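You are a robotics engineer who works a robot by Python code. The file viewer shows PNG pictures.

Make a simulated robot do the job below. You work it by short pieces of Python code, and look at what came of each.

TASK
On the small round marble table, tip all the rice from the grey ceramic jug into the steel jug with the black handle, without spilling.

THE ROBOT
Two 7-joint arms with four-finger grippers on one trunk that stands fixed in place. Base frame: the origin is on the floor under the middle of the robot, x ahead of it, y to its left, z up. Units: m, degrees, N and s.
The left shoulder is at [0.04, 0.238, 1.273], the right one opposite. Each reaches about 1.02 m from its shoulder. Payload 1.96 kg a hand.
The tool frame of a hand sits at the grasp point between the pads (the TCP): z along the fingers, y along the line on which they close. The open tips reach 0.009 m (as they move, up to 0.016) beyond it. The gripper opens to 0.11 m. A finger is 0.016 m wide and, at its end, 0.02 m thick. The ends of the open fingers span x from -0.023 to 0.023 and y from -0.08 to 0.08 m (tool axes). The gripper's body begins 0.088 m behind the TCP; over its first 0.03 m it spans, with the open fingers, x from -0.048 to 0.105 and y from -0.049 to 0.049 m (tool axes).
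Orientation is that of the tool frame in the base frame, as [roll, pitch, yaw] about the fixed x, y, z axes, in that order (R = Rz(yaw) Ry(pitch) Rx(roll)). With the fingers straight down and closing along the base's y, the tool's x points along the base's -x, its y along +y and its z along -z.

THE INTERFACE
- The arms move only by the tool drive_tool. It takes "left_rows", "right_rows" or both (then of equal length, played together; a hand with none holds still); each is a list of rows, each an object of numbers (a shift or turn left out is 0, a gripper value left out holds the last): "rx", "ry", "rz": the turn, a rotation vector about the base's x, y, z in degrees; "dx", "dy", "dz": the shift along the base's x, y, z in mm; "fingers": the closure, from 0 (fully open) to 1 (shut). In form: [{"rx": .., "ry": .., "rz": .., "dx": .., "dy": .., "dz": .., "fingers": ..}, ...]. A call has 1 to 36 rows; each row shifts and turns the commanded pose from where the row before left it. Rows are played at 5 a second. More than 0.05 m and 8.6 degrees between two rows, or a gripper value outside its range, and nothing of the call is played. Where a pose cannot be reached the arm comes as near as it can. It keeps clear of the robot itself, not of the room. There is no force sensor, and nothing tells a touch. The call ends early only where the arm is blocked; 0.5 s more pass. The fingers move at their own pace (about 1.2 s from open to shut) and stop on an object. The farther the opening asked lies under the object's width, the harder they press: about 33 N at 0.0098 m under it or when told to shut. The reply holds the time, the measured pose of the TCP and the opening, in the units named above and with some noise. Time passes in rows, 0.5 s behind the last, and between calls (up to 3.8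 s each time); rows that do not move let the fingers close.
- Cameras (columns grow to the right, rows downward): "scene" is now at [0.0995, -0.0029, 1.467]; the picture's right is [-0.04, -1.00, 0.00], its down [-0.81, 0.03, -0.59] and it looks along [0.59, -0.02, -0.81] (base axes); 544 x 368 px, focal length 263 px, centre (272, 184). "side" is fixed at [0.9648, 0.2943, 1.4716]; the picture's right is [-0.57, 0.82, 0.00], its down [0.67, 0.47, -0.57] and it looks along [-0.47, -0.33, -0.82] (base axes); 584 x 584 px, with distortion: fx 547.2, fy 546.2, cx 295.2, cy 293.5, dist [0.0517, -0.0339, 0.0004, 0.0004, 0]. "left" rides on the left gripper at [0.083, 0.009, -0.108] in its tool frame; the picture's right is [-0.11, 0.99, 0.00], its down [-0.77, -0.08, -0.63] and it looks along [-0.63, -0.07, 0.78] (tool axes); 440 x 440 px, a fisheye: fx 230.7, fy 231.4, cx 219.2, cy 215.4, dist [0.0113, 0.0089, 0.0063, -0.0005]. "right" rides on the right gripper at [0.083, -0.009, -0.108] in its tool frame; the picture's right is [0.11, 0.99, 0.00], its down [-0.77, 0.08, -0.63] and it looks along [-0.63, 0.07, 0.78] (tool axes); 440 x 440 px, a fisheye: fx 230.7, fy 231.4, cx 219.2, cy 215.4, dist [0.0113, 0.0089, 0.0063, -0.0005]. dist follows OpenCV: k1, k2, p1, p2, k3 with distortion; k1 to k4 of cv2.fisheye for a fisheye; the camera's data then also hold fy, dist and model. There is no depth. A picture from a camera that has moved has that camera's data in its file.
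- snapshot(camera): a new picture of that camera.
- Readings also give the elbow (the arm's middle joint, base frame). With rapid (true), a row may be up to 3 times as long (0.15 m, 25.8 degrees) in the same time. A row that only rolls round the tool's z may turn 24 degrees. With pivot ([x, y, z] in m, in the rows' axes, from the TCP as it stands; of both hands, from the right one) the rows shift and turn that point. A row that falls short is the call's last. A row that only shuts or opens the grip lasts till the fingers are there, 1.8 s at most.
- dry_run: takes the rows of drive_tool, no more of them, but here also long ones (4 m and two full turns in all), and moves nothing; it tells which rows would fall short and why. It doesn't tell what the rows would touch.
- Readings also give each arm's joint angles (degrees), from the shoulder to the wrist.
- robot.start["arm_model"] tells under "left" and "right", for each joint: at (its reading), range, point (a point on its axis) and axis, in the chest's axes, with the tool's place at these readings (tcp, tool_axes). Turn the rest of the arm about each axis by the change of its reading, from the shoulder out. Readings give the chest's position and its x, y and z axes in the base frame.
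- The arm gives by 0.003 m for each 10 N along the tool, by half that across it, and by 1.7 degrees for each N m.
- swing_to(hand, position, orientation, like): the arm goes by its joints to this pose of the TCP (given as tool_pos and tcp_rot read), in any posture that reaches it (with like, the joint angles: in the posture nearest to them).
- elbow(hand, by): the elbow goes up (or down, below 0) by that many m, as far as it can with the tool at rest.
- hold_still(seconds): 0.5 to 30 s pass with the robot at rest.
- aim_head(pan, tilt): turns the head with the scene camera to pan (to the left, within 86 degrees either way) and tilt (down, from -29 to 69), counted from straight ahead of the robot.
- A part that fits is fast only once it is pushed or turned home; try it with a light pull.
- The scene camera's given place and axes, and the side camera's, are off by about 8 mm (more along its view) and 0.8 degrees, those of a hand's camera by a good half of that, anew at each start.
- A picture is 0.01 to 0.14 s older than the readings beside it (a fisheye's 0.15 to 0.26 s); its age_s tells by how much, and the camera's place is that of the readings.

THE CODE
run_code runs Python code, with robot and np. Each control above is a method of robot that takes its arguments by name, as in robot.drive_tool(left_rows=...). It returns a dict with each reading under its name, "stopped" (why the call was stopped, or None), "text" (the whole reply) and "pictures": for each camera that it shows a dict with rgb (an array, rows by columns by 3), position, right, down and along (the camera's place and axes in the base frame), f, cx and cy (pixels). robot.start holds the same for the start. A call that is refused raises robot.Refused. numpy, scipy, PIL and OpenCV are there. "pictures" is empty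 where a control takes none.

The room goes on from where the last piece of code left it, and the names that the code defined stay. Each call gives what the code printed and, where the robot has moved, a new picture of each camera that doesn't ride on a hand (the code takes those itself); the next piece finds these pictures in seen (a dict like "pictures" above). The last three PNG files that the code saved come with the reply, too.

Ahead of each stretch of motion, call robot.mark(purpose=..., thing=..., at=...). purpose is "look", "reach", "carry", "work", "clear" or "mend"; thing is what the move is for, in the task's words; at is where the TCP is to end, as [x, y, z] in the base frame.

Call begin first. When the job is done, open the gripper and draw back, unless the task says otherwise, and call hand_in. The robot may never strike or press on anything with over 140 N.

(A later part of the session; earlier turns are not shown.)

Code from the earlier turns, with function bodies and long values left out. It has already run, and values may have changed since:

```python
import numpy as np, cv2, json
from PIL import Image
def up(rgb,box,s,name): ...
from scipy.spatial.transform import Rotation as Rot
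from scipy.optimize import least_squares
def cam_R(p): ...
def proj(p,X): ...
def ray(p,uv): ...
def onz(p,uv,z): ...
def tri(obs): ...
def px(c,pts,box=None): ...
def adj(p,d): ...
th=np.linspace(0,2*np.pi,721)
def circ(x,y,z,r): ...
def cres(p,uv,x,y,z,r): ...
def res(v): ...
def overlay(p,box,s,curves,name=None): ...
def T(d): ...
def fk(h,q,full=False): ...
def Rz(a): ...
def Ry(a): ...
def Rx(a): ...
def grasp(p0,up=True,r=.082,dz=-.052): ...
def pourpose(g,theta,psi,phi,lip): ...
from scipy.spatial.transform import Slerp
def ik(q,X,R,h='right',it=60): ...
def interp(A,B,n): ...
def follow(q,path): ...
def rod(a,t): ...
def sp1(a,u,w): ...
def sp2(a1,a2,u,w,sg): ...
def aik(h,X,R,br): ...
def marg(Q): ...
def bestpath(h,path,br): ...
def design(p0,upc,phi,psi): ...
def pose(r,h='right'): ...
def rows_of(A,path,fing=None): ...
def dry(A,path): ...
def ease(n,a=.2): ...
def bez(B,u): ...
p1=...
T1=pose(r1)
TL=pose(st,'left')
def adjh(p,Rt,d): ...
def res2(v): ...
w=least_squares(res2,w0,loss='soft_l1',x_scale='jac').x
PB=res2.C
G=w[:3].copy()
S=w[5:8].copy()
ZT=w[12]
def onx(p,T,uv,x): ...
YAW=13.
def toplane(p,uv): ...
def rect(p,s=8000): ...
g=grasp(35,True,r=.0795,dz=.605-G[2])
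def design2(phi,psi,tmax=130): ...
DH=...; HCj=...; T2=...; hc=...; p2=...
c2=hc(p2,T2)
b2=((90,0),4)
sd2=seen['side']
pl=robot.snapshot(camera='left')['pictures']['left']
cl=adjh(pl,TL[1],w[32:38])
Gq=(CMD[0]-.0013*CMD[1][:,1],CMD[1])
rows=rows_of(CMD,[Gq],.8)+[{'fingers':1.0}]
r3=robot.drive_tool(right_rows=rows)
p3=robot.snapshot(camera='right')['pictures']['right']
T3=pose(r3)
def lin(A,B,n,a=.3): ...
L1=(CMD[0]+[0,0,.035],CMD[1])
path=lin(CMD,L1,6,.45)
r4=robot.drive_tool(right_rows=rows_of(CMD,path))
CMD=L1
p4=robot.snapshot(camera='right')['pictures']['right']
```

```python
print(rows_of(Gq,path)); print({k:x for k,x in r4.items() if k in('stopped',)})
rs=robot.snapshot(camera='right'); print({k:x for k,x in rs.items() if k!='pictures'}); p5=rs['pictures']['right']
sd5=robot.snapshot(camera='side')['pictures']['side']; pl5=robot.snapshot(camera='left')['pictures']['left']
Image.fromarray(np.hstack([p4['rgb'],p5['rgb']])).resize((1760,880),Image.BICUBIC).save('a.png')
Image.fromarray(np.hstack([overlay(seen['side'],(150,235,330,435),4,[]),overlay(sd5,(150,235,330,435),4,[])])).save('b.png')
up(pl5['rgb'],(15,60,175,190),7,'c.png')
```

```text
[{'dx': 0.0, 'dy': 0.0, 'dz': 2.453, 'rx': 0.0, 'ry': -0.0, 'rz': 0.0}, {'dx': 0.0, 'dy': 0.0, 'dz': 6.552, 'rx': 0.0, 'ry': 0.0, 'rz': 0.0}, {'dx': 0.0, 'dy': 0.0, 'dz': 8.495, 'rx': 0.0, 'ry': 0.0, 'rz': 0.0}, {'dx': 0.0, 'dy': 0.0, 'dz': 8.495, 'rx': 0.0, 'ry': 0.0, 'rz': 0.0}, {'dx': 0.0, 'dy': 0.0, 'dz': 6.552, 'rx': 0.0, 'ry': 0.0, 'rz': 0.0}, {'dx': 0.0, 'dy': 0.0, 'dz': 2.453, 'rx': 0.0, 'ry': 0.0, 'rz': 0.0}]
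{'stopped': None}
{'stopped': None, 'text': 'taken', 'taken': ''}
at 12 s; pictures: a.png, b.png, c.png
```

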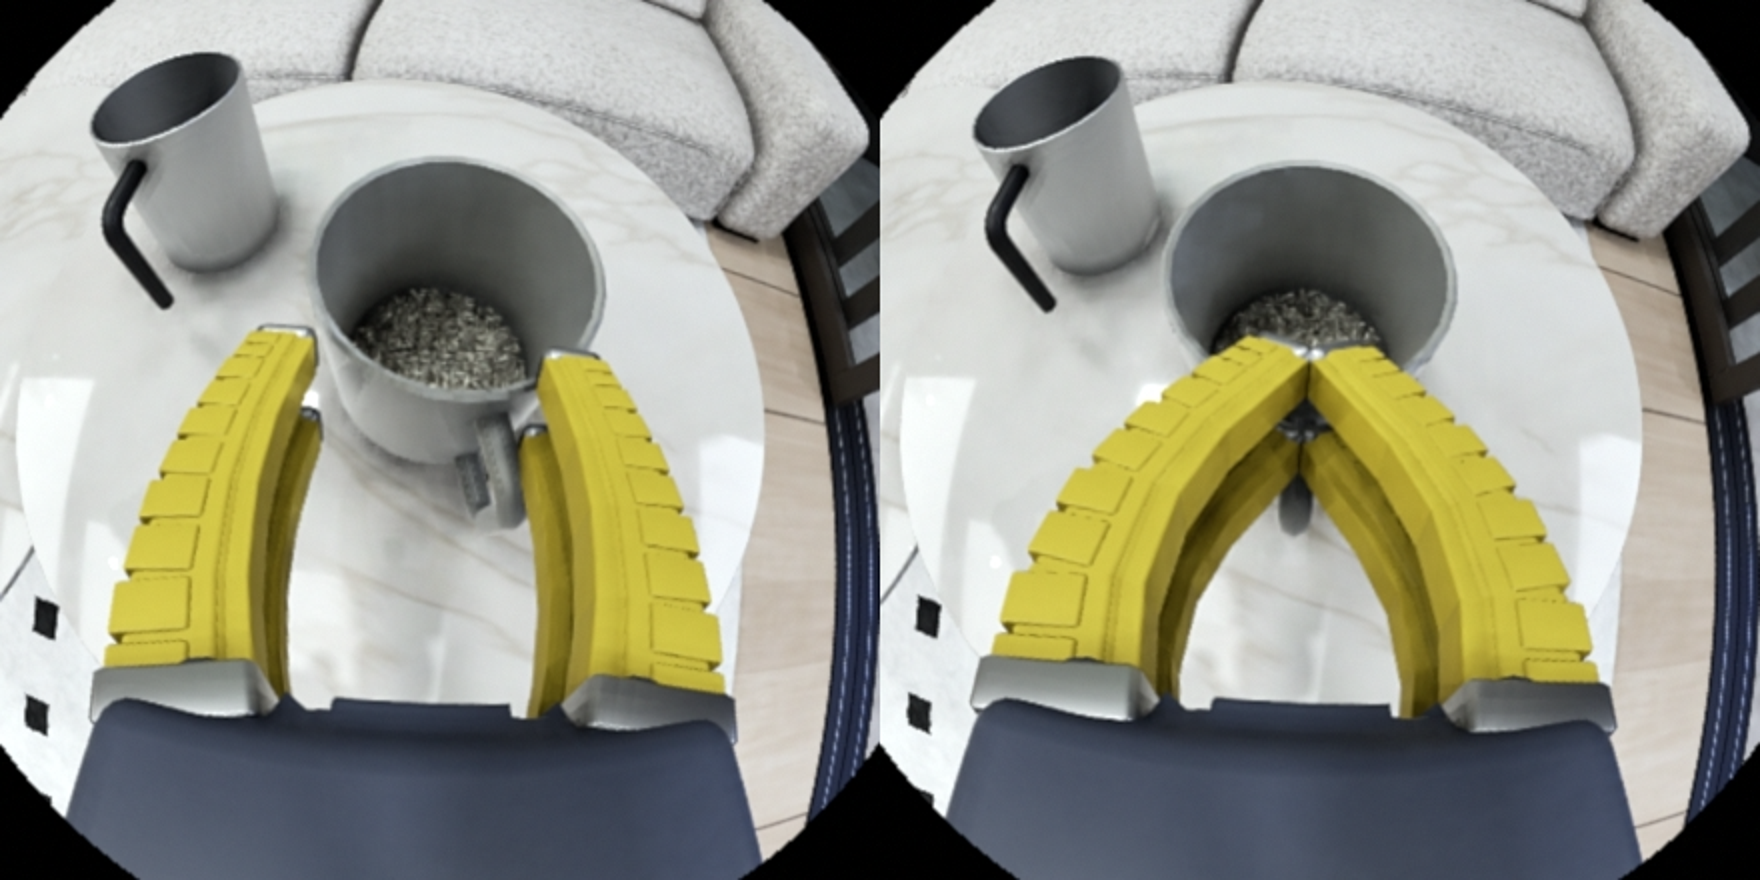

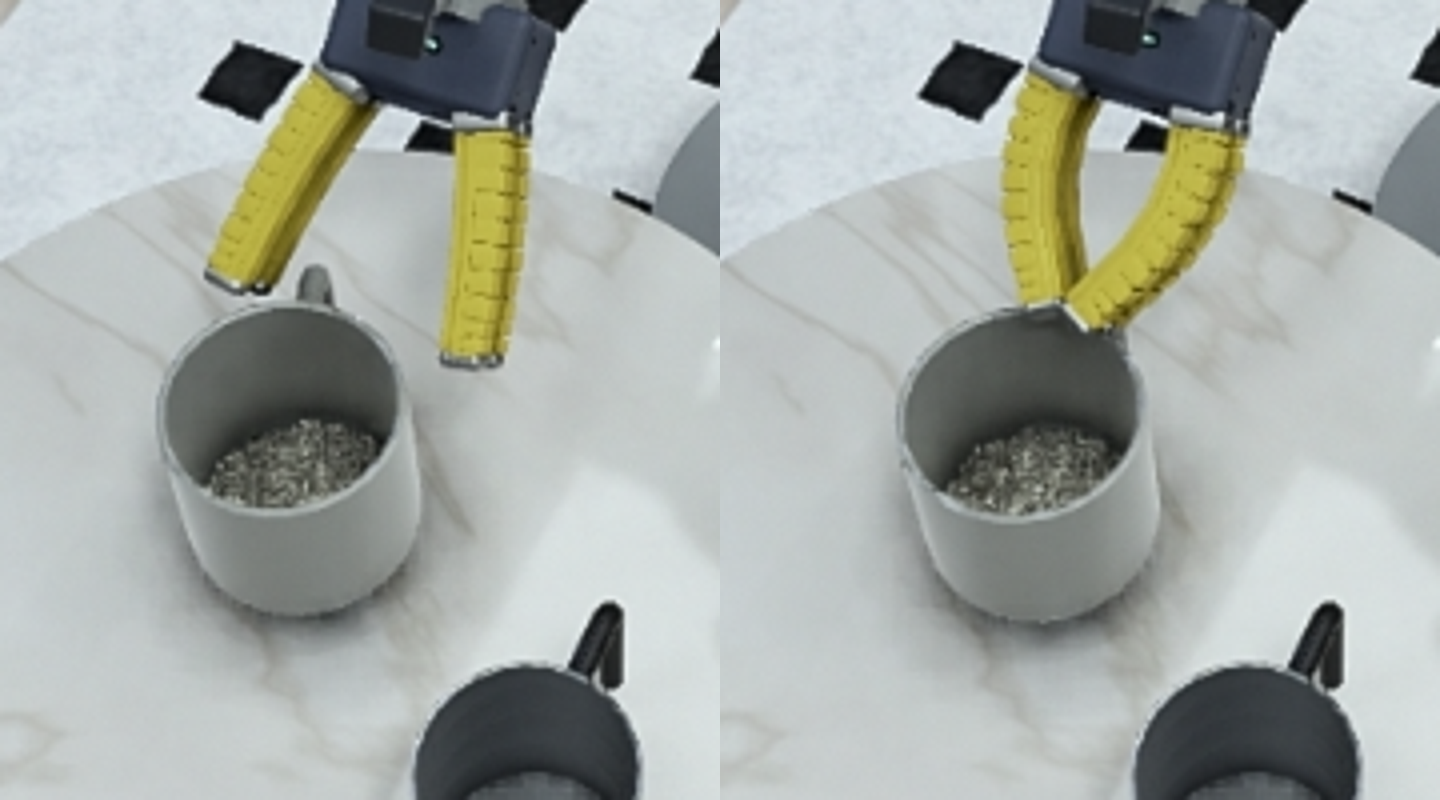

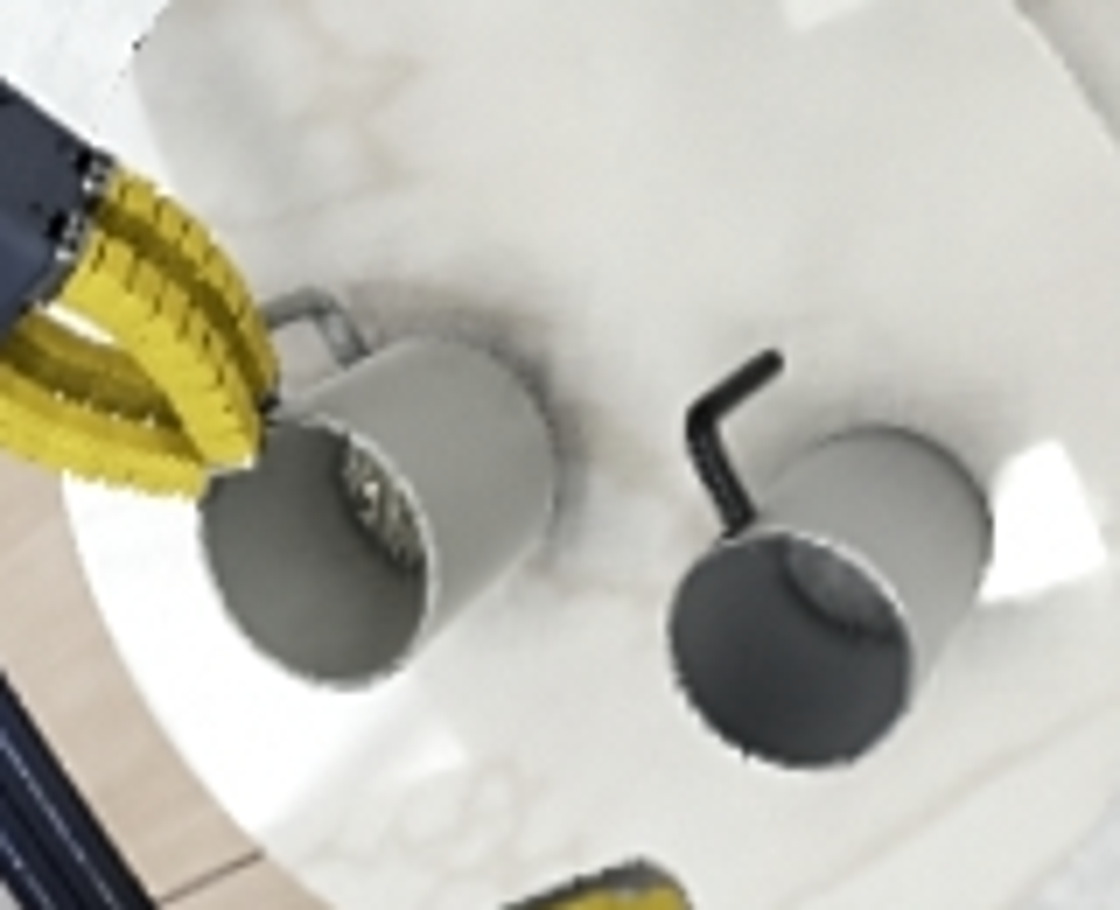

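```python
from scipy.ndimage import map_coordinates,gaussian_filter
def edgepts(p,c,R,r,angs,rng_px=5,sign=1):
    gi=gaussian_filter(p['rgb'].astype(float).mean(2),.6); out=[]
    off=0 if p.get('model') else -.5
    for a in np.radians(angs):
        f=lambda a,r:proj(p,c+R@np.array([r*np.cos(a),r*np.sin(a),0]))[0]
        u=f(a,r); t=f(a+.01,r)-u; nn=np.array([t[1],-t[0]])/np.linalg.norm(t)
        if nn@(f(a,r+.001)-u)<0: nn=-nn
        s=np.arange(-rng_px,rng_px+.01,.2); Q=u+s[:,None]*nn+off
        if Q.min()<1 or Q[:,0].max()>gi.shape[1]-2 or Q[:,1].max()>gi.shape[0]-2: continue
        col=p['rgb'][np.round(Q[:,1]).astype(int),np.round(Q[:,0]).astype(int)].astype(int)
        if ((col[:,0]-col[:,2])>45).any(): continue
        val=map_coordinates(np.log(gi+20),[Q[:,1],Q[:,0]],order=3); gr=sign*np.gradient(val); i=gr.argmax()
        if 0<i<len(s)-1 and gr[i]>.008: out.append(u+s[i]*nn)
    return np.array(out)
def cres3(p,uv,c,R,r):
    d=ray(p,uv); n=R[:,2]; X=p['position']+d*(((c-p['position'])@n)/(d@n))[:,None]; vv=X-c; vv/=np.linalg.norm(vv,axis=1)[:,None]
    Y=c+vv*r; a=proj(p,Y); t=proj(p,Y+np.cross(n,vv)*1e-4)-a; t/=np.linalg.norm(t,axis=1)[:,None]; e=uv-a
    return e[:,0]*t[:,1]-e[:,1]*t[:,0]
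def ring(c,R,r): return c+np.c_[r*np.cos(th),r*np.sin(th),0*th]@R.T
def fitrim(cs,c,R,r,free='xy',rngs=(8,4,2.5),angs=np.arange(0,360,5.)):
    c=c.copy();R=R.copy()
    for rg in rngs:
        E=[edgepts(p,c,R,r,angs,rg) for p in cs]
        def un(x):
            if free=='xy': return c+[x[0],x[1],0],R,r
            if free=='xyr': return c+[x[0],x[1],0],R,r+x[2]
            if free=='xyzr': return c+x[:3],R,r+x[3]
            return c+x[:3],R@Rot.from_rotvec([x[3]*10,x[4]*10,0]).as_matrix(),r
        f=lambda x:np.concatenate([cres3(p,e,*un(x)) for p,e in zip(cs,E) if len(e)])
        so=least_squares(f,np.zeros({'xy':2,'xyr':3,'xyzr':4}.get(free,5)),loss='cauchy',f_scale=.5,x_scale=.001); c,R,r=un(so.x)
    return c,R,r,np.median(abs(so.fun)),len(so.fun)
def camT(p):
    # hand camera with mount correction; tool frame recovered from the picture's own camera data
    Rc=cam_R(p); Rt=Rc.T@cam_R(p1)@T1[1]; Xt=p['position']-Rt@(T1[1].T@(p1['position']-T1[0])); return adjh(p,Rt,DH),(Xt,Rt)
cS=lambda p:adj(p,w[26:32]); cL=lambda p:adjh(p,TL[1],w[32:38])
print(fitrim([camT(p2)[0]],G,Rz(YAW),.0505,'xyr')); print(fitrim([cS(sd2)],G,Rz(YAW),.0505,'xyr',(3,2)))
print(fitrim([camT(p3)[0]],G,Rz(YAW),.0505,'xyr'))
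G5=G+[-.02,-.007,0]
c5,T5=camT(p5)
o=fitrim([c5],G5,Rz(YAW),.0505,'xy'); print(o); print(fitrim([cS(sd5)],o[0],Rz(YAW),.0505,'xy',(3,2))); print(fitrim([c5],o[0],Rz(YAW),.0505,'all'))
G5=o[0]; X=onz(c5,[(1296-880)/2-.5,515/2-.5],.617)[0]; print(X,np.degrees(np.arctan2(*(G5-X)[1::-1])),np.linalg.norm((G5-X)[:2]),T5[0])
overlay(c5,(120,60,320,290),4,[ring(G5,Rz(YAW),.0505),G5+HCj@Rz(YAW).T],'a.png');
```

```text
(array([ 0.6558, -0.0872,  0.6393]), array([[ 0.9744, -0.225 ,  0.    ],
       [ 0.225 ,  0.9744,  0.    ],
       [ 0.    ,  0.    ,  1.    ]]), np.float64(0.05063354687842138), np.float64(0.27083504542448367), 70)
(array([ 0.6551, -0.0867,  0.6393]), array([[ 0.9744, -0.225 ,  0.    ],
       [ 0.225 ,  0.9744,  0.    ],
       [ 0.    ,  0.    ,  1.    ]]), np.float64(0.05051122097277731), np.float64(0.02230820745326192), 70)
(array([ 0.659 , -0.0856,  0.6393]), array([[ 0.9744, -0.225 ,  0.    ],
       [ 0.225 ,  0.9744,  0.    ],
       [ 0.    ,  0.    ,  1.    ]]), np.float64(0.052297449008998284), np.float64(0.1284793633082816), 71)
(array([ 0.6377, -0.0902,  0.6393]), array([[ 0.9744, -0.225 ,  0.    ],
       [ 0.225 ,  0.9744,  0.    ],
       [ 0.    ,  0.    ,  1.    ]]), 0.0505, np.float64(0.3266896956364155), 44)
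(array([ 0.6353, -0.0889,  0.6393]), array([[ 0.9744, -0.225 ,  0.    ],
       [ 0.225 ,  0.9744,  0.    ],
       [ 0.    ,  0.    ,  1.    ]]), 0.0505, np.float64(0.18598766939384567), 66)
(array([ 0.634 , -0.0895,  0.643 ]), array([[ 0.9744, -0.225 ,  0.0043],
       [ 0.2249,  0.9744,  0.0033],
       [-0.0049, -0.0022,  1.    ]]), 0.0505, np.float64(0.09338860942507418), 56)
[ 0.55   -0.1112  0.617 ] 13.480196123034887 0.0901279881618482 [ 0.5772 -0.1042  0.6445]
at 12 s; pictures: a.png
```

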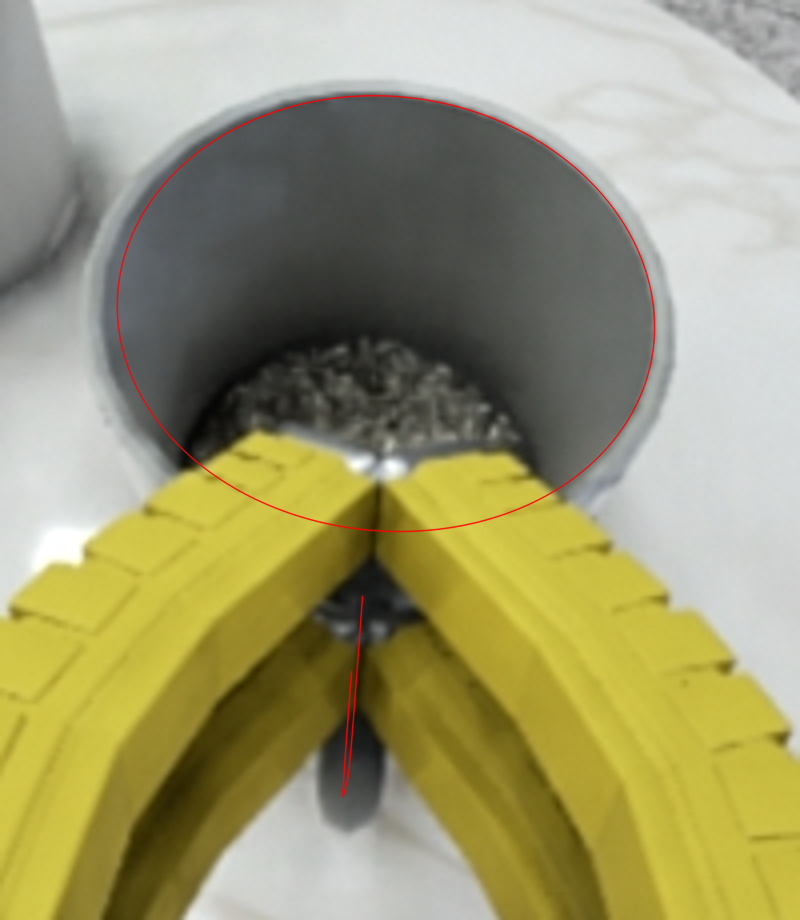

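```python
G0=G.copy(); G=np.array([.6348,-.0892,G0[2]]); YAW=13.4
Gp=(G+Rz(YAW)@g[0],Rz(YAW)@g[1]); back=-Rz(YAW)[:,0]
A1=(CMD[0]-.001*CMD[1][:,2],CMD[1]); A2=(CMD[0]-.002*CMD[1][:,2],CMD[1]); A3=(CMD[0]-.004*CMD[1][:,2],CMD[1])
B=[A3[0],A3[0]+back*.03+[0,0,.003],Gp[0]+back*.012+[0,0,.012],Gp[0]]; sl=Slerp([0,1],Rot.from_matrix([CMD[1],Gp[1]]))
path=[A1,A2,A3]+[(bez(B,u),sl(min(u,1)).as_matrix()) for u in ease(8,.35)]
d=design2(15,158,135); fw=[d[2]]+d[4:17:3]+d[18::4]+[d[-1]]
t=dry(CMD,path+fw+fw[-2::-1]+[Gp])['text']; print(t)
robot.mark(purpose='mend',thing='grey ceramic jug',at=[float(x) for x in Gp[0]])
r6=robot.drive_tool(right_rows=rows_of(CMD,path,.71)); CMD=path[-1]; print(r6['text'],Gp[0])
p6=robot.snapshot(camera='right')['pictures']['right']; c6,T6=camT(p6)
print(fitrim([c6],G,Rz(YAW),.0505,'all')); print(fitrim([cS(seen['side'])],G,Rz(YAW),.0505,'xy',(3,2))[0])
Image.fromarray(np.hstack([overlay(p2,(90,0,340,280),3,[]),overlay(c6,(90,0,340,280),3,[ring(G,Rz(YAW),.0505),G+HCj@Rz(YAW).T])])).save('a.png')
```

```text
every row is in reach
t: 14.8
left_tool_pos: [0.6085, 0.3157, 1.0203]
left_tcp_rot: [-180.0, 0.0, 179.9]
left_opening: 0.1104
left_joint angles: [71.7, 46.8, -66.1, 97.5, 123.9, -127.0, 92.1]
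left_elbow: [0.3511, 0.5351, 1.1825]
right_tool_pos: [0.5574, -0.1083, 0.604]
right_tcp_rot: [-179.6, -55.0, 13.0]
right_opening: 0.0332
right_joint angles: [-3.6, -8.6, -1.3, 82.0, 20.1, -29.9, 162.1]
right_elbow: [0.0483, -0.1717, 0.8341]
right joints allow a turn about the tool's z of: [0.0, -360.0]
chest position: [0.0005, 0.0001, 1.2723]
chest axes: [[1.0, 0.0, 0.0], [0.0, 1.0, 0.0001], [0.0, -0.0001, 1.0]]
head pan, tilt: [-2.1, 53.8] [ 0.5575 -0.1076  0.605 ]
(array([ 0.636 , -0.0872,  0.6409]), array([[ 0.9727, -0.2318,  0.0085],
       [ 0.2317,  0.9728,  0.0037],
       [-0.0091, -0.0016,  1.    ]]), 0.0505, np.float64(0.10174173878999006), 72)
[ 0.6379 -0.098   0.6393]
at 15 s; pictures: scene, side, a.png
```

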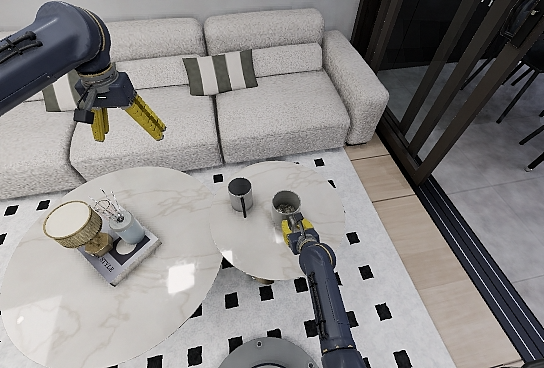

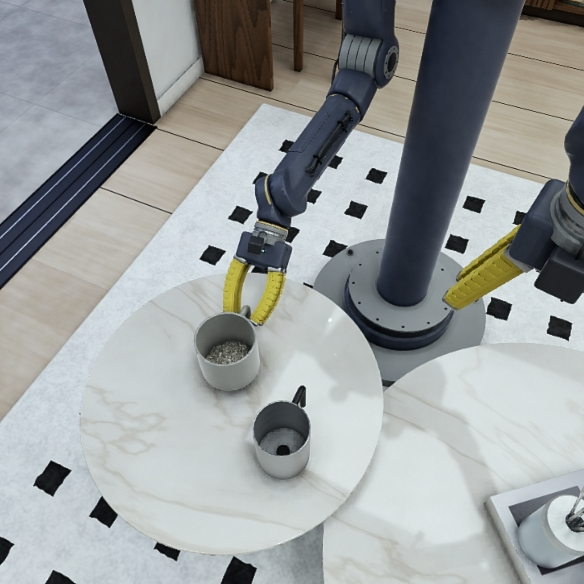

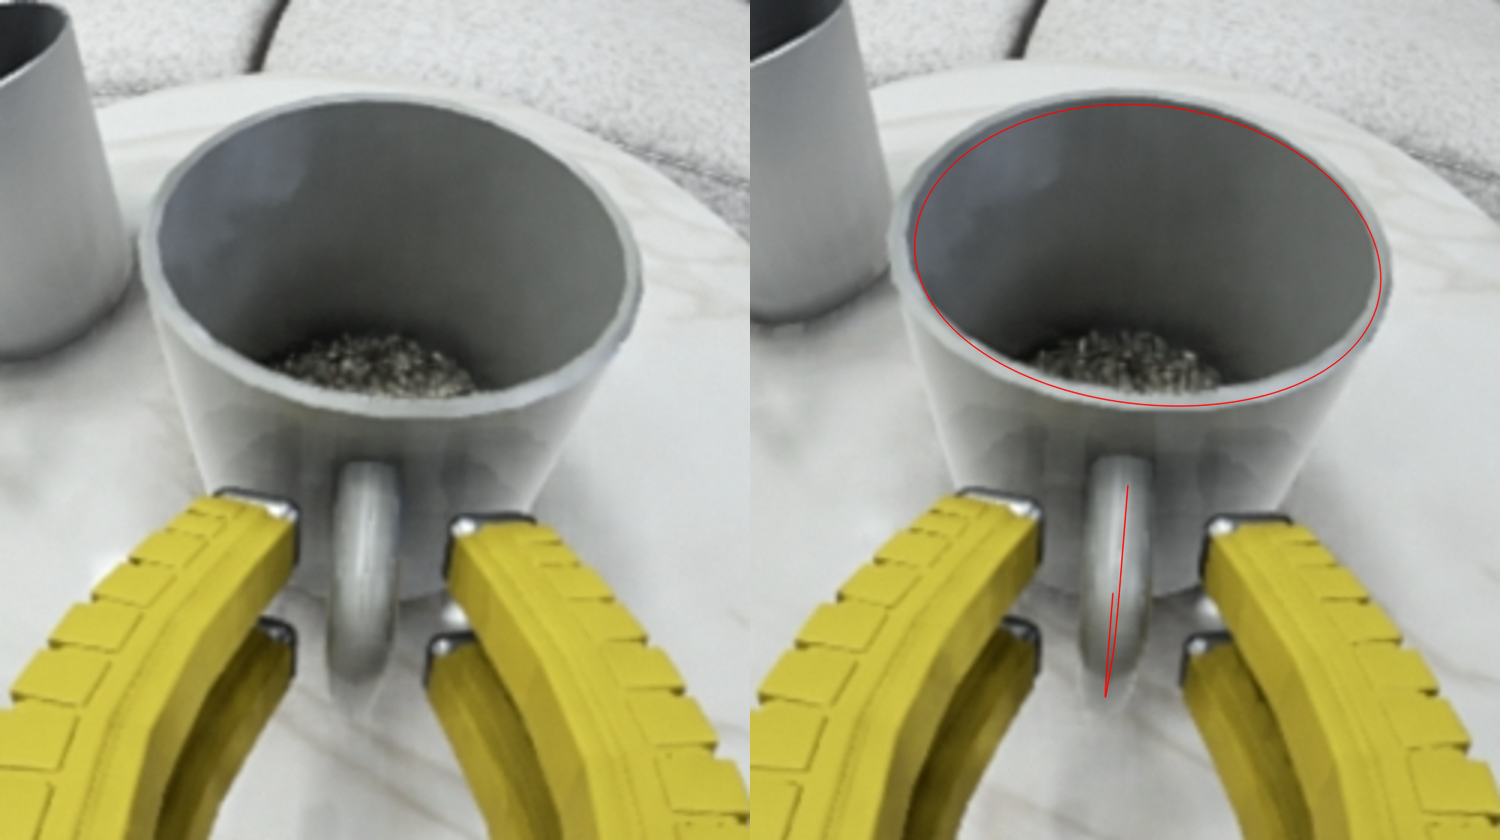

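```python
Gq=(CMD[0]-.0005*CMD[1][:,1]+.001*CMD[1][:,2]-back*.0005,CMD[1])
r7=robot.drive_tool(right_rows=rows_of(CMD,[Gq],.82)+[{'fingers':1.0}]); CMD=Gq; print(r7['right_opening'],r7['right_tool_pos'])
p7=robot.snapshot(camera='right')['pictures']['right']
def jug_in_tool(p,c0,R0,rngs=(10,5,2.5)):
    c,T=camT(p); o=fitrim([c],T[0]+T[1]@c0,T[1]@R0,.0505,'all',rngs)
    return T[1].T@(o[0]-T[0]),T[1].T@o[1],o[3],o[4]
cJ,RJ=-g[1].T@g[0],g[1].T
j7=jug_in_tool(p7,cJ,RJ); print(j7[0],j7[1][:,2],j7[2:])
if .008<r7['right_opening']<.015:
    L1=(CMD[0]+[0,0,.03],CMD[1]); path=lin(CMD,L1,6,.45)
    robot.mark(purpose='carry',thing='grey ceramic jug',at=[float(x) for x in L1[0]])
    r8=robot.drive_tool(right_rows=rows_of(CMD,path,1.0)); CMD=L1; print(r8['text'])
    p8=robot.snapshot(camera='right')['pictures']['right']
    j8=jug_in_tool(p8,*j7[:2]); print(j8[0],j8[1][:,2],j8[2:])
    Image.fromarray(np.hstack([overlay(p7,(90,0,340,280),3,[]),overlay(p8,(90,0,340,280),3,[])])).save('a.png')
```

```text
0.0112 [0.5576, -0.1074, 0.6038]
[ 0.0761 -0.0011  0.0417] [ 0.8259 -0.0016 -0.5637] (np.float64(0.11589710363754249), 72)
t: 17.3
left_tool_pos: [0.6086, 0.3157, 1.0202]
left_tcp_rot: [-180.0, 0.0, 179.9]
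left_opening: 0.1104
left_joint angles: [71.7, 46.8, -66.1, 97.5, 123.9, -127.0, 92.1]
left_elbow: [0.3511, 0.5351, 1.1825]
right_tool_pos: [0.5596, -0.1071, 0.6351]
right_tcp_rot: [179.9, -54.9, 13.5]
right_opening: 0.0127
right_joint angles: [-4.3, -9.1, -1.7, 87.8, 18.3, -35.6, 166.5]
right_elbow: [0.0396, -0.1685, 0.8355]
right joints allow a turn about the tool's z of: [0.0, -360.0]
chest position: [0.0006, 0.0002, 1.2723]
chest axes: [[1.0, 0.0, -0.0001], [0.0, 1.0, 0.0], [0.0001, 0.0, 1.0]]
head pan, tilt: [-2.1, 53.8]
[ 0.0788 -0.0005  0.037 ] [ 0.8413 -0.0164 -0.5404] (np.float64(0.21478656590979928), 27)
at 17 s; pictures: scene, side, a.png
```

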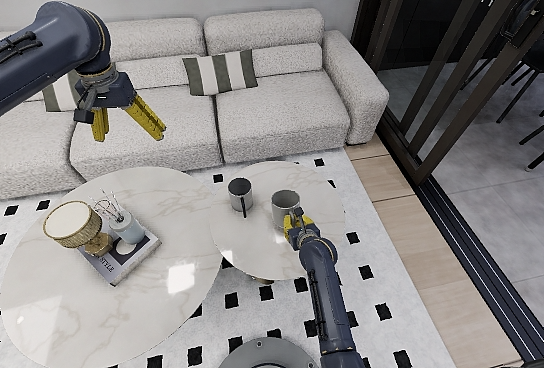

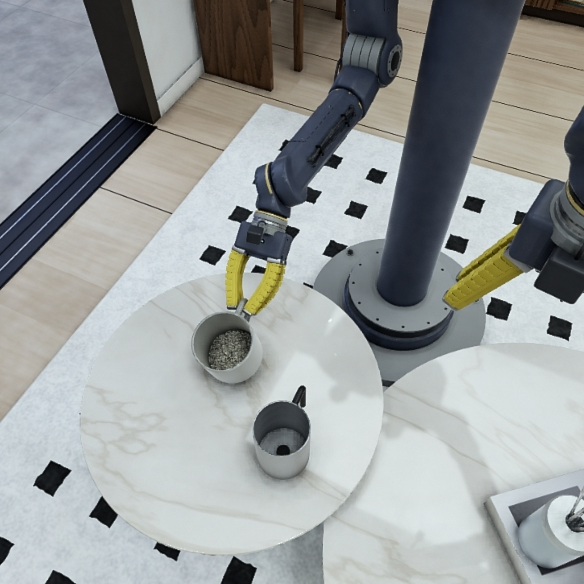

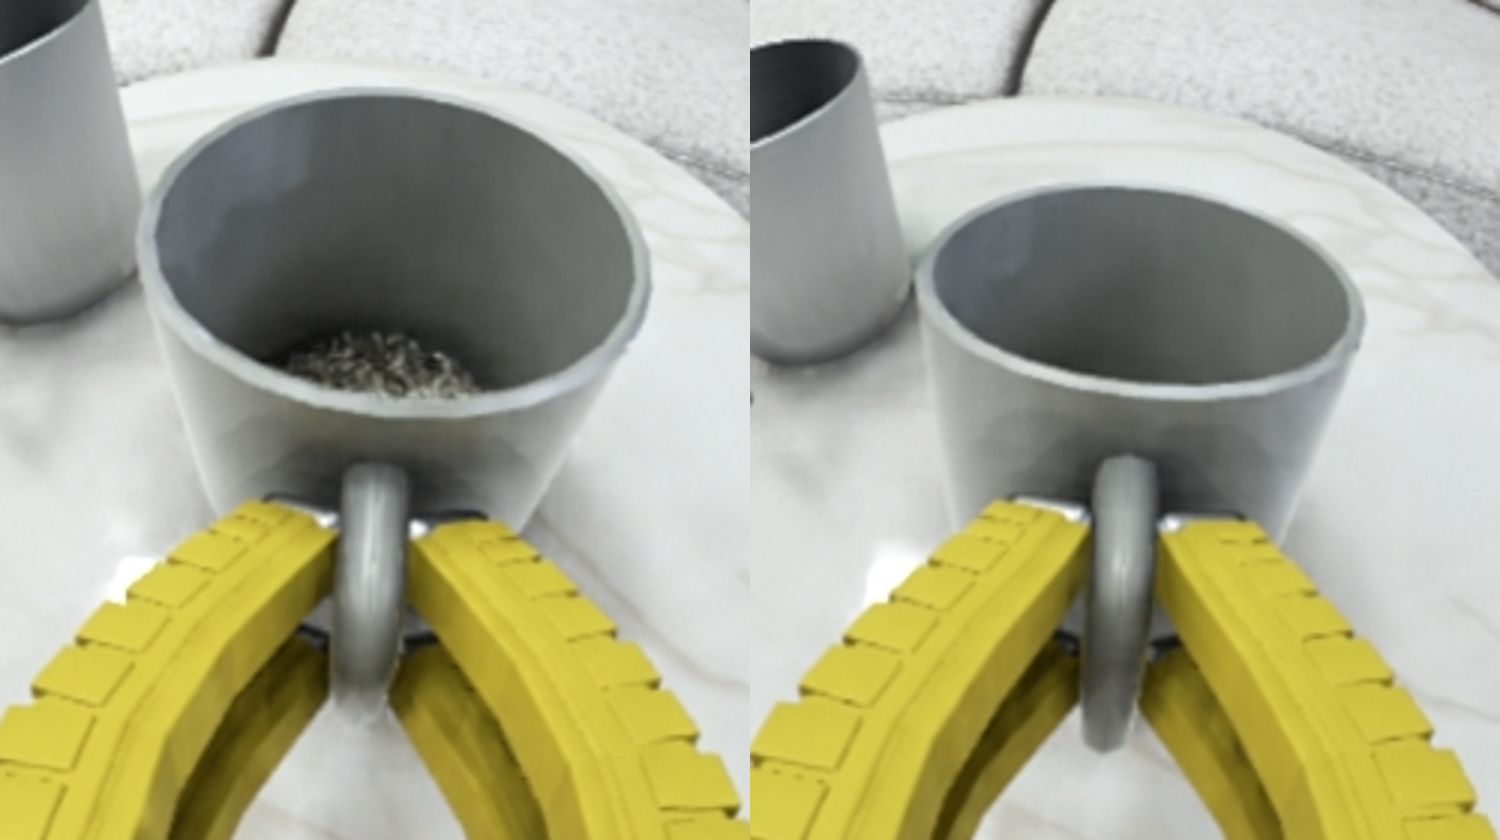

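```python
p9=robot.snapshot(camera='right')['pictures']['right']; sd9=robot.snapshot(camera='side')['pictures']['side']; pl9=robot.snapshot(camera='left')['pictures']['left']
def sagged(j,a,piv=np.array([0.,0,.003])):
    Q=Ry(-a); return piv+Q@(j[0]-piv),Q@j[1]
for p in(p8,p9):
    best=max((jug_in_tool(p,*sagged(j7,a,np.array([x,0,.003]))) for a in(12,17,22) for x in(-.015,0,.015)),key=lambda j:j[3]-20*j[2]); print(best[0],best[1][:,2],best[2:])
j9=best; c9,T9=camT(p9); cw=T9[0]+T9[1]@j9[0]; Rw=T9[1]@j9[1]
print('world',cw,Rw[:,2],'tilt',np.degrees(np.arccos(Rw[2,2])),'lowest base', ring(cw-Rw[:,2]*.12,Rw,.044)[:,2].min(),ZT)
print(fitrim([cS(sd9)],cw,Rw,.0505,'all',(3,2)))
Ht=j9[0]+HCj@j9[1].T; print(Ht[:,[0,2]]); print((j7[0]+HCj@j7[1].T)[:,[0,2]])
cv=[ring(cw,Rw,.0505),ring(cw-Rw[:,2]*.12,Rw,.044),cw+HCj@Rw.T]
overlay(c9,(90,0,340,280),3,cv,'a.png'); overlay(cS(sd9),(175,245,305,405),6,cv,'b.png'); overlay(cL(pl9),(15,60,135,190),8,cv,'c.png');
```

```text
[ 0.0618 -0.0006  0.0625] [ 0.9442 -0.002  -0.3293] (np.float64(0.10126394673376067), 72)
[ 0.0618 -0.0006  0.0625] [ 0.944  -0.0019 -0.3298] (np.float64(0.09791776208084951), 72)
world [ 0.644  -0.0866  0.6488] [0.2627 0.0662 0.9626] tilt 15.7199754559769 lowest base 0.5214043681031921 0.519397123176747
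(array([ 0.6454, -0.0865,  0.6447]), array([[ 0.9323, -0.2296,  0.2796],
       [ 0.2198,  0.9733,  0.0663],
       [-0.2874, -0.0004,  0.9578]]), 0.0505, np.float64(0.11776619344580025), 72)
[[ 0.0235  0.0176]
 [ 0.0169 -0.0013]
 [ 0.0158 -0.0037]
 [ 0.0141 -0.0058]
 [ 0.012  -0.0075]
 [ 0.0096 -0.0086]
 [ 0.007  -0.0092]
 [ 0.0043 -0.0092]
 [ 0.0017 -0.0086]
 [-0.0342  0.0039]
 [-0.0366  0.0051]
 [-0.0387  0.0067]
 [-0.0404  0.0088]
 [-0.0416  0.0113]
 [-0.0422  0.0139]
 [-0.0422  0.0166]
 [-0.0416  0.0192]
 [-0.035   0.0381]]
[[ 0.0274  0.0083]
 [ 0.0161 -0.0082]
 [ 0.0144 -0.0102]
 [ 0.0122 -0.0118]
 [ 0.0098 -0.0129]
 [ 0.0071 -0.0134]
 [ 0.0044 -0.0133]
 [ 0.0018 -0.0126]
 [-0.0005 -0.0113]
 [-0.0319  0.0101]
 [-0.034   0.0118]
 [-0.0355  0.014 ]
 [-0.0366  0.0165]
 [-0.0371  0.0191]
 [-0.037   0.0218]
 [-0.0363  0.0244]
 [-0.0351  0.0268]
 [-0.0238  0.0433]]
at 17 s; pictures: a.png, b.png, c.png
```

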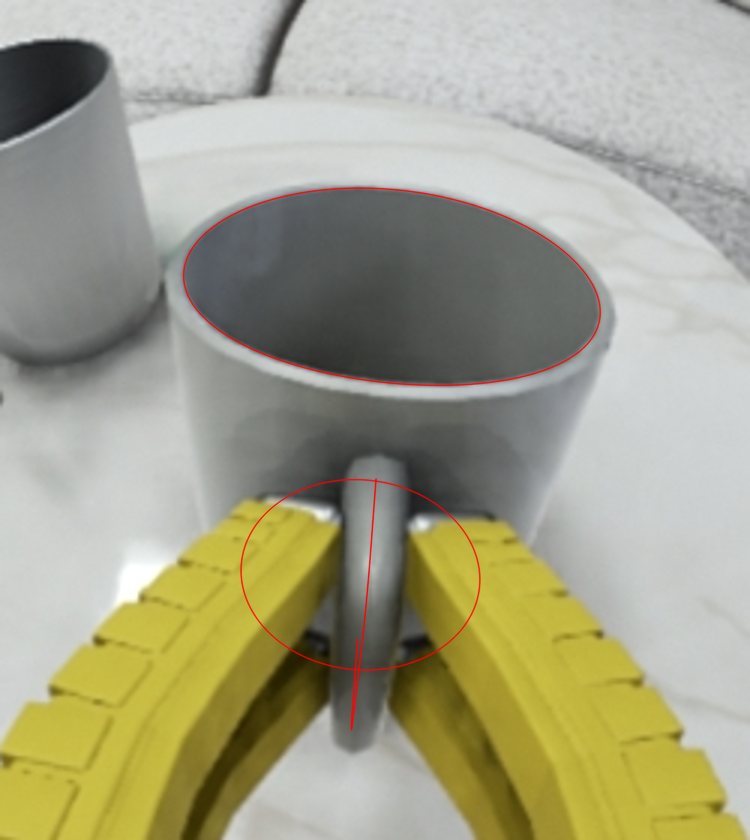

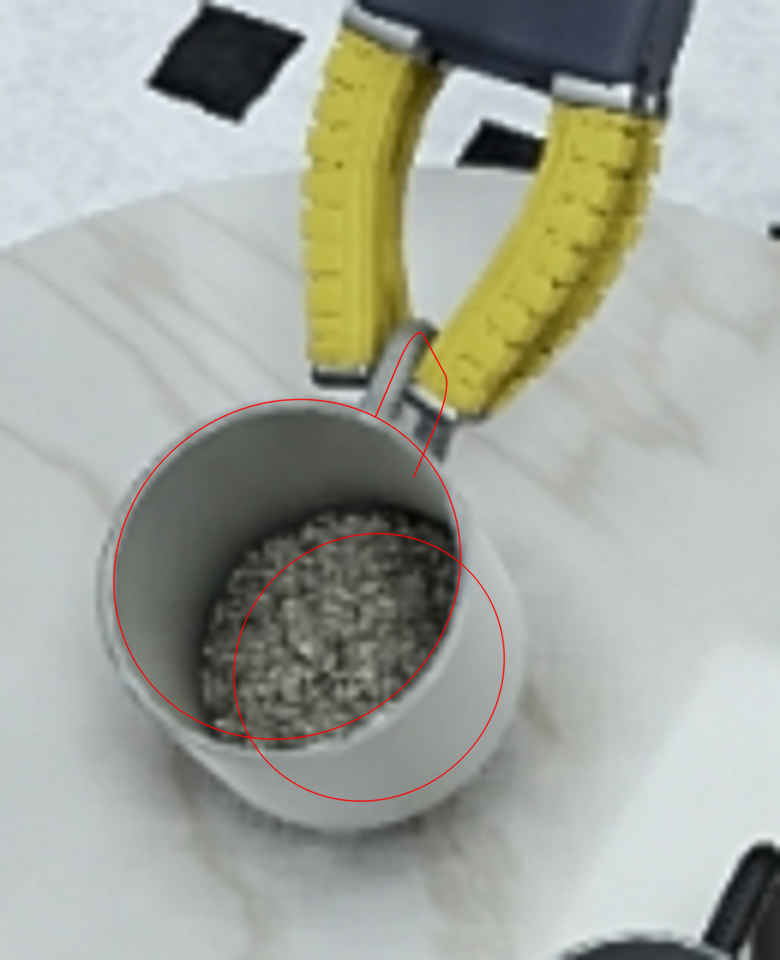

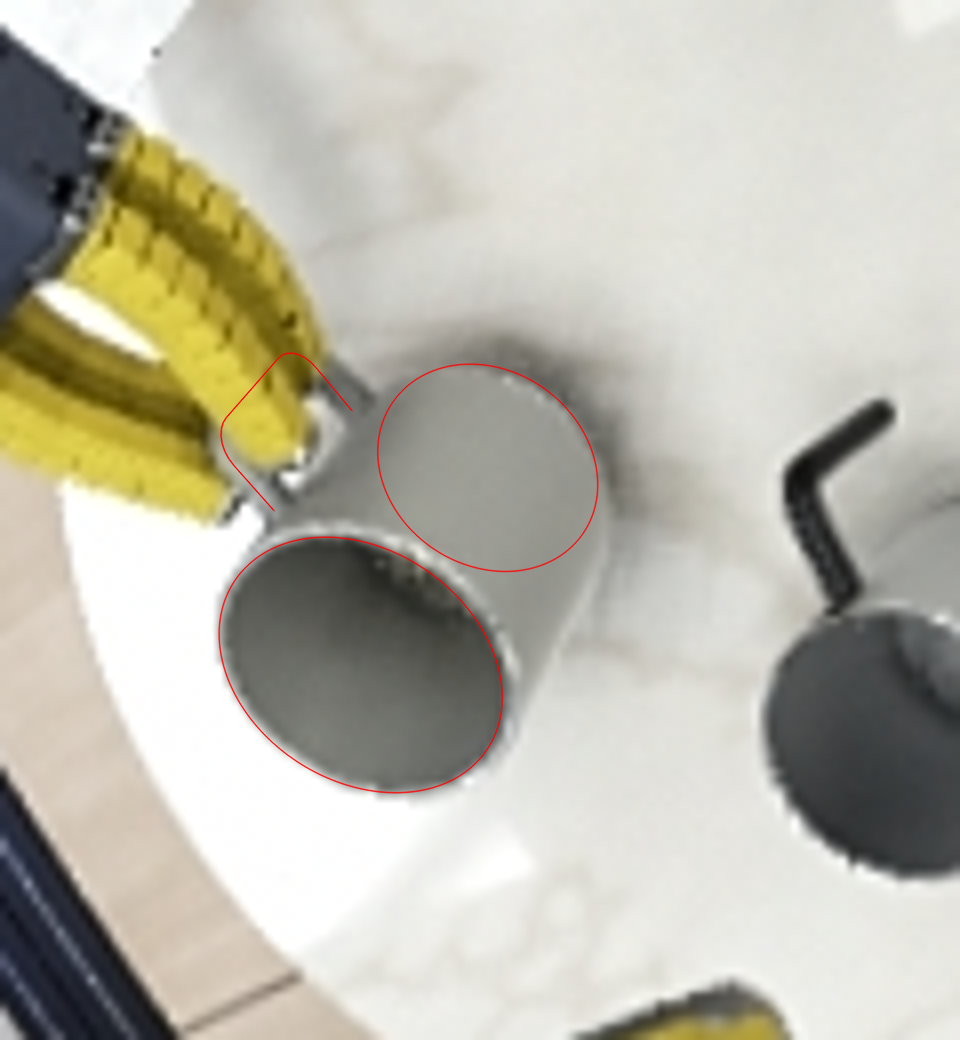

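```python
def tube(p,C,rad,box,s):
    im=np.array(Image.fromarray(p['rgb']).crop(box).resize(((box[2]-box[0])*s,(box[3]-box[1])*s),Image.BICUBIC))
    m=np.zeros(im.shape[:2],np.uint8); Cd=np.concatenate([np.linspace(a,b,12) for a,b in zip(C[:-1],C[1:])])
    for X in Cd:
        dv=X-p['position']; dv/=np.linalg.norm(dv); e1=np.cross(dv,[0,0,1.]); e1/=np.linalg.norm(e1); e2=np.cross(dv,e1)
        uv=(proj(p,X+rad*(np.cos(th[::20,None])*e1+np.sin(th[::20,None])*e2))-box[:2]+.5)*s
        cv2.fillPoly(m,[np.round(uv).astype(np.int32)],255)
    cs,_=cv2.findContours(m,cv2.RETR_LIST,cv2.CHAIN_APPROX_NONE); cv2.drawContours(im,cs,-1,(255,0,0),1); return im
def handle(zt=.618,zb=.555,rb=.087,rc=.012):
    a=np.radians(np.linspace(0,90,8))
    H=np.r_[[[.056,zt]],np.c_[rb-rc+rc*np.sin(a),zt-rc+rc*np.cos(a)],np.c_[rb-rc+rc*np.cos(a),zb+rc-rc*np.sin(a)],[[.056,zb]]]
    return np.c_[-H[:,0],0*H[:,0],H[:,1]-G0[2]]
Hh=handle(); c4,T4=camT(p4)
G4=fitrim([c4],np.array([.638,-.097,G0[2]]),np.eye(3),.0505,'all')[0]; print(G4)
C0=G0+Hh@Rz(13).T
ims=[tube(PB['p1'],C0,.0062,(195,85,245,195),8),tube(PB['left'],C0,.0062,(40,95,85,140),10),tube(PB['right'],C0,.0062,(298,62,343,105),10),tube(c4,G4+Hh@Rz(35).T,.0062,(215,190,275,275),10)]
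W=np.zeros((900,1500,3),np.uint8); W[:880,:400]=ims[0]; W[:450,420:870]=ims[1]; W[460:890,420:870]=ims[2]; W[:850,890:1490]=ims[3]; Image.fromarray(W).save('a.png')
```

```text
[ 0.6358 -0.0982  0.6425]
at 17 s; pictures: a.png
```

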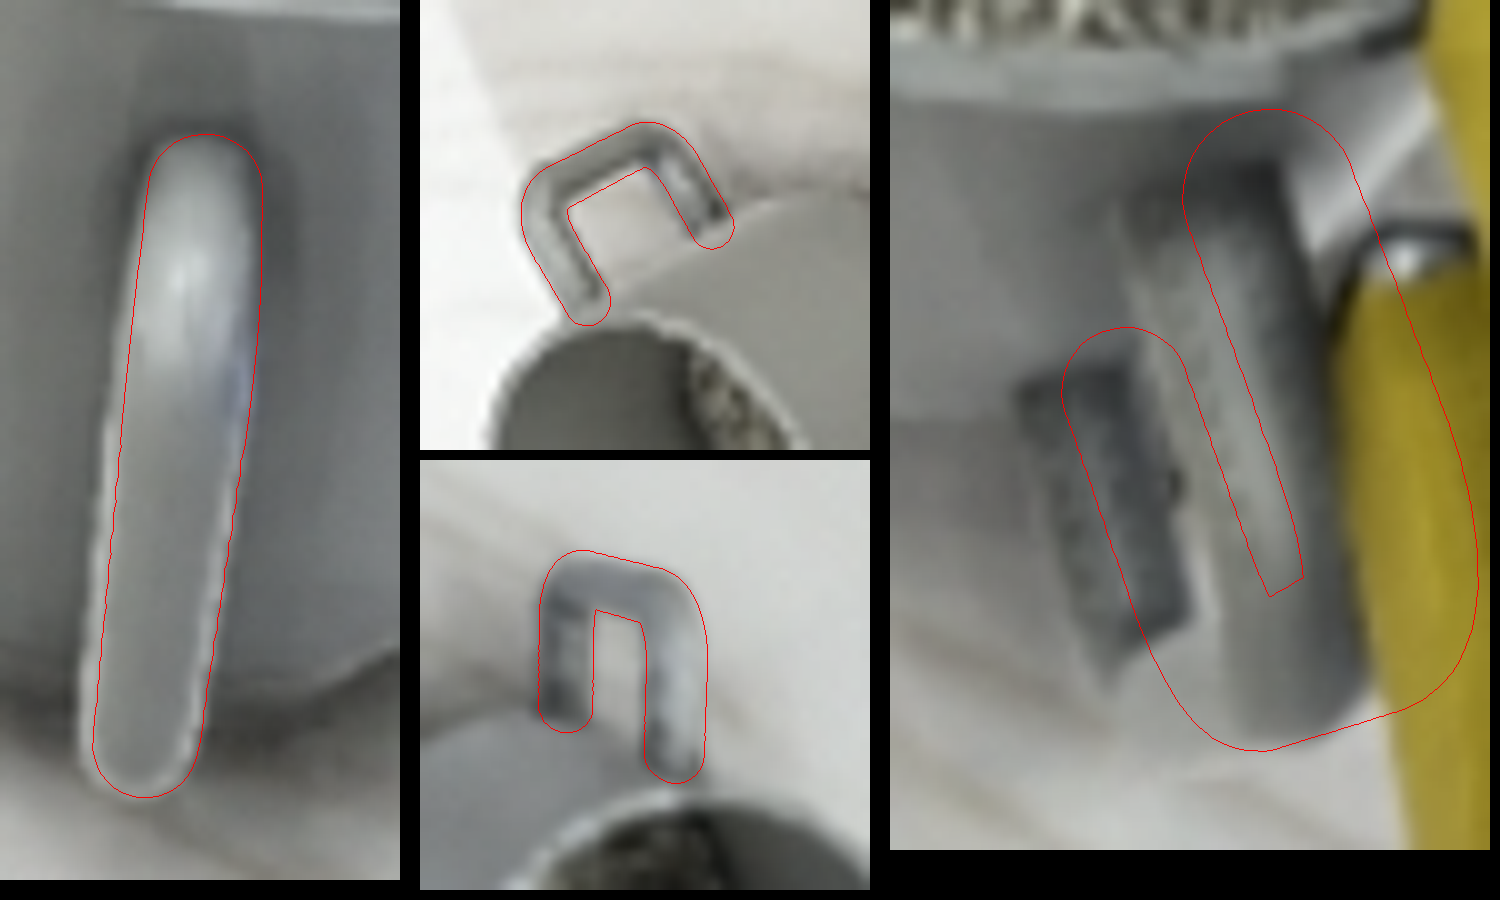

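```python
cw2=cw*[1,1,0]+[.0007,0,.6465]; tilt=16.2; YAW=13.6
ax=Rz(YAW)[:,1]; Rw2=Rz(YAW)@Ry(tilt); piv=cw2+Rw2@np.array([.044,0,-.12]); print(piv)
def about(T,p,axv,a):
    Q=Rot.from_rotvec(np.array(axv)*a,degrees=True).as_matrix(); return p+Q@(T[0]-p),Q@T[1]
G=about((cw2,Rw2),piv,ax,-tilt)[0]; G[2]=.640; print(G)
setp=[about(CMD,piv,ax,-tilt*u) for u in ease(7,.4)]; print(setp[-1][0])
gH=grasp(5,True,r=.074,dz=-.052); Gp=(G+Rz(YAW)@gH[0],Rz(YAW)@gH[1]); print(Gp[0])
def mode(b):
    # hand relative to the jug, b = pitch of the hand in the jug's frame (-16 lifting, 0 hanging, +16 upturned)
    R=grasp(b)[1]
    if b<=0: c=np.array([-.087,0,-.030]); t=np.array([.023,0,-.006])
    else: c=np.array([-.087,0,-.076]); t=np.array([-.023,0,-.006])
    return c-R@t,R
def hpose(theta,b,psi,roll,lip):
    m=mode(b); Rj=Rz(psi)@Ry(theta); X=lip+Rj@(m[0]-[.053,0,0]); R=Rj@m[1]
    bar=lip+Rj@np.array([-.14,0,0]); return about((X,R),bar,Rj[:,2],-roll)
def design3(roll,psi0,psi1):
    lift=(Gp[0]+[0,0,.08],Gp[1])
    tb=[(60,-16),(65,-8),(70,0),(80,0),(90,0),(98,0),(99,8),(100,16),(110,16),(120,16),(130,16)]
    pp=[hpose(t,b,psi0+(psi1-psi0)*i/10,roll,S+[0,0,.015+max(0,90-t)*.0008]) for i,(t,b) in enumerate(tb)]
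    return [lift]+interp(lift,pp[0],4)+pp[1:]
for roll in(5,10,15):
  for ps in((100,140),(120,150),(135,135),(150,150)):
    d=design3(roll,*ps); t=dry(CMD,[setp[-1],Gp]+d+d[-2::-1]+[Gp])['text']; print(roll,ps,t[:220])
```

```text
[ 0.6533 -0.0845  0.519 ]
[ 0.6105 -0.0949  0.64  ]
[ 0.5311 -0.1135  0.6027]
[ 0.5386 -0.1123  0.588 ]
5 (100, 140) right hand would fall short: row 6, 7, 8, 9, 10, 11, 12, 13, 14 (row 6: joint 3, 7 at its end (1 is at the shoulder); short by 0.016 m and 6.0 degrees; another posture of the arm reaches the last pose)
5 (120, 150) right hand would fall short: row 6, 7, 8, 9, 10, 11, 12, 13, 14, 15, 24, 25, 26, 27, 28, 29 (row 6: joint 3, 7 at its end (1 is at the shoulder); short by 0.048 m and 18.0 degrees; another posture of the arm reaches the 
5 (135, 135) right hand would fall short: row 6, 7, 8, 9, 10, 11, 12, 13, 14, 15, 17, 24, 25, 26, 27, 28 (row 6: joint 3, 7 at its end (1 is at the shoulder); short by 0.068 m and 28.0 degrees; another posture of the arm reaches the 
5 (150, 150) right hand would fall short: row 5, 6, 7, 8, 9, 10, 11, 12, 13, 14, 15, 23, 24, 25, 26, 27, 28, 29 (row 5: joint 3, 7 at its end (1 is at the shoulder); short by 0.006 m and 2.0 degrees; another posture of the arm reache
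10 (100, 140) right hand would fall short: row 6, 7, 8, 9, 10, 11, 12, 13 (row 6: joint 3, 7 at its end (1 is at the shoulder); short by 0.005 m and 2.0 degrees; another posture of the arm reaches the last pose)
10 (120, 150) right hand would fall short: row 6, 7, 8, 9, 10, 11, 12, 13, 14, 15, 25, 26, 27, 28 (row 6: joint 3, 7 at its end (1 is at the shoulder); short by 0.038 m and 15.0 degrees; another posture of the arm reaches the last pos
10 (135, 135) right hand would fall short: row 6, 7, 8, 9, 10, 11, 12, 13, 14, 15, 24, 25, 26, 27, 28, 32 (row 6: joint 3, 7 at its end (1 is at the shoulder); short by 0.06 m and 24.0 degrees; another posture of the arm reaches the l
10 (150, 150) right hand would fall short: row 6, 7, 8, 9, 10, 11, 12, 13, 14, 15, 24, 25, 26, 27, 28, 29 (row 6: joint 3, 7 at its end (1 is at the shoulder); short by 0.079 m and 32.0 degrees; another posture of the arm reaches the 
15 (100, 140) right hand would fall short: row 7, 8, 9, 10, 11, 12, 13 (row 7: joint 3, 7 at its end (1 is at the shoulder); short by 0.052 m and 18.0 degrees; another posture of the arm reaches the last pose)
15 (120, 150) right hand would fall short: row 6, 7, 8, 9, 10, 11, 12, 13, 14, 25, 26, 27, 28 (row 6: joint 3, 7 at its end (1 is at the shoulder); short by 0.027 m and 10.0 degrees; another posture of the arm reaches the last pose)
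15 (135, 135) right hand would fall short: row 6, 7, 8, 9, 10, 11, 12, 13, 14, 25, 26, 27, 28 (row 6: joint 3, 7 at its end (1 is at the shoulder); short by 0.052 m and 19.0 degrees; another posture of the arm reaches the last pose)
15 (150, 150) right hand would fall short: row 6, 7, 8, 9, 10, 11, 12, 13, 14, 15, 24, 25, 26, 27, 28, 29 (row 6: joint 3, 7 at its end (1 is at the shoulder); short by 0.071 m and 28.0 degrees; another posture of the arm reaches the
at 17 s; pictures: scene, side
```

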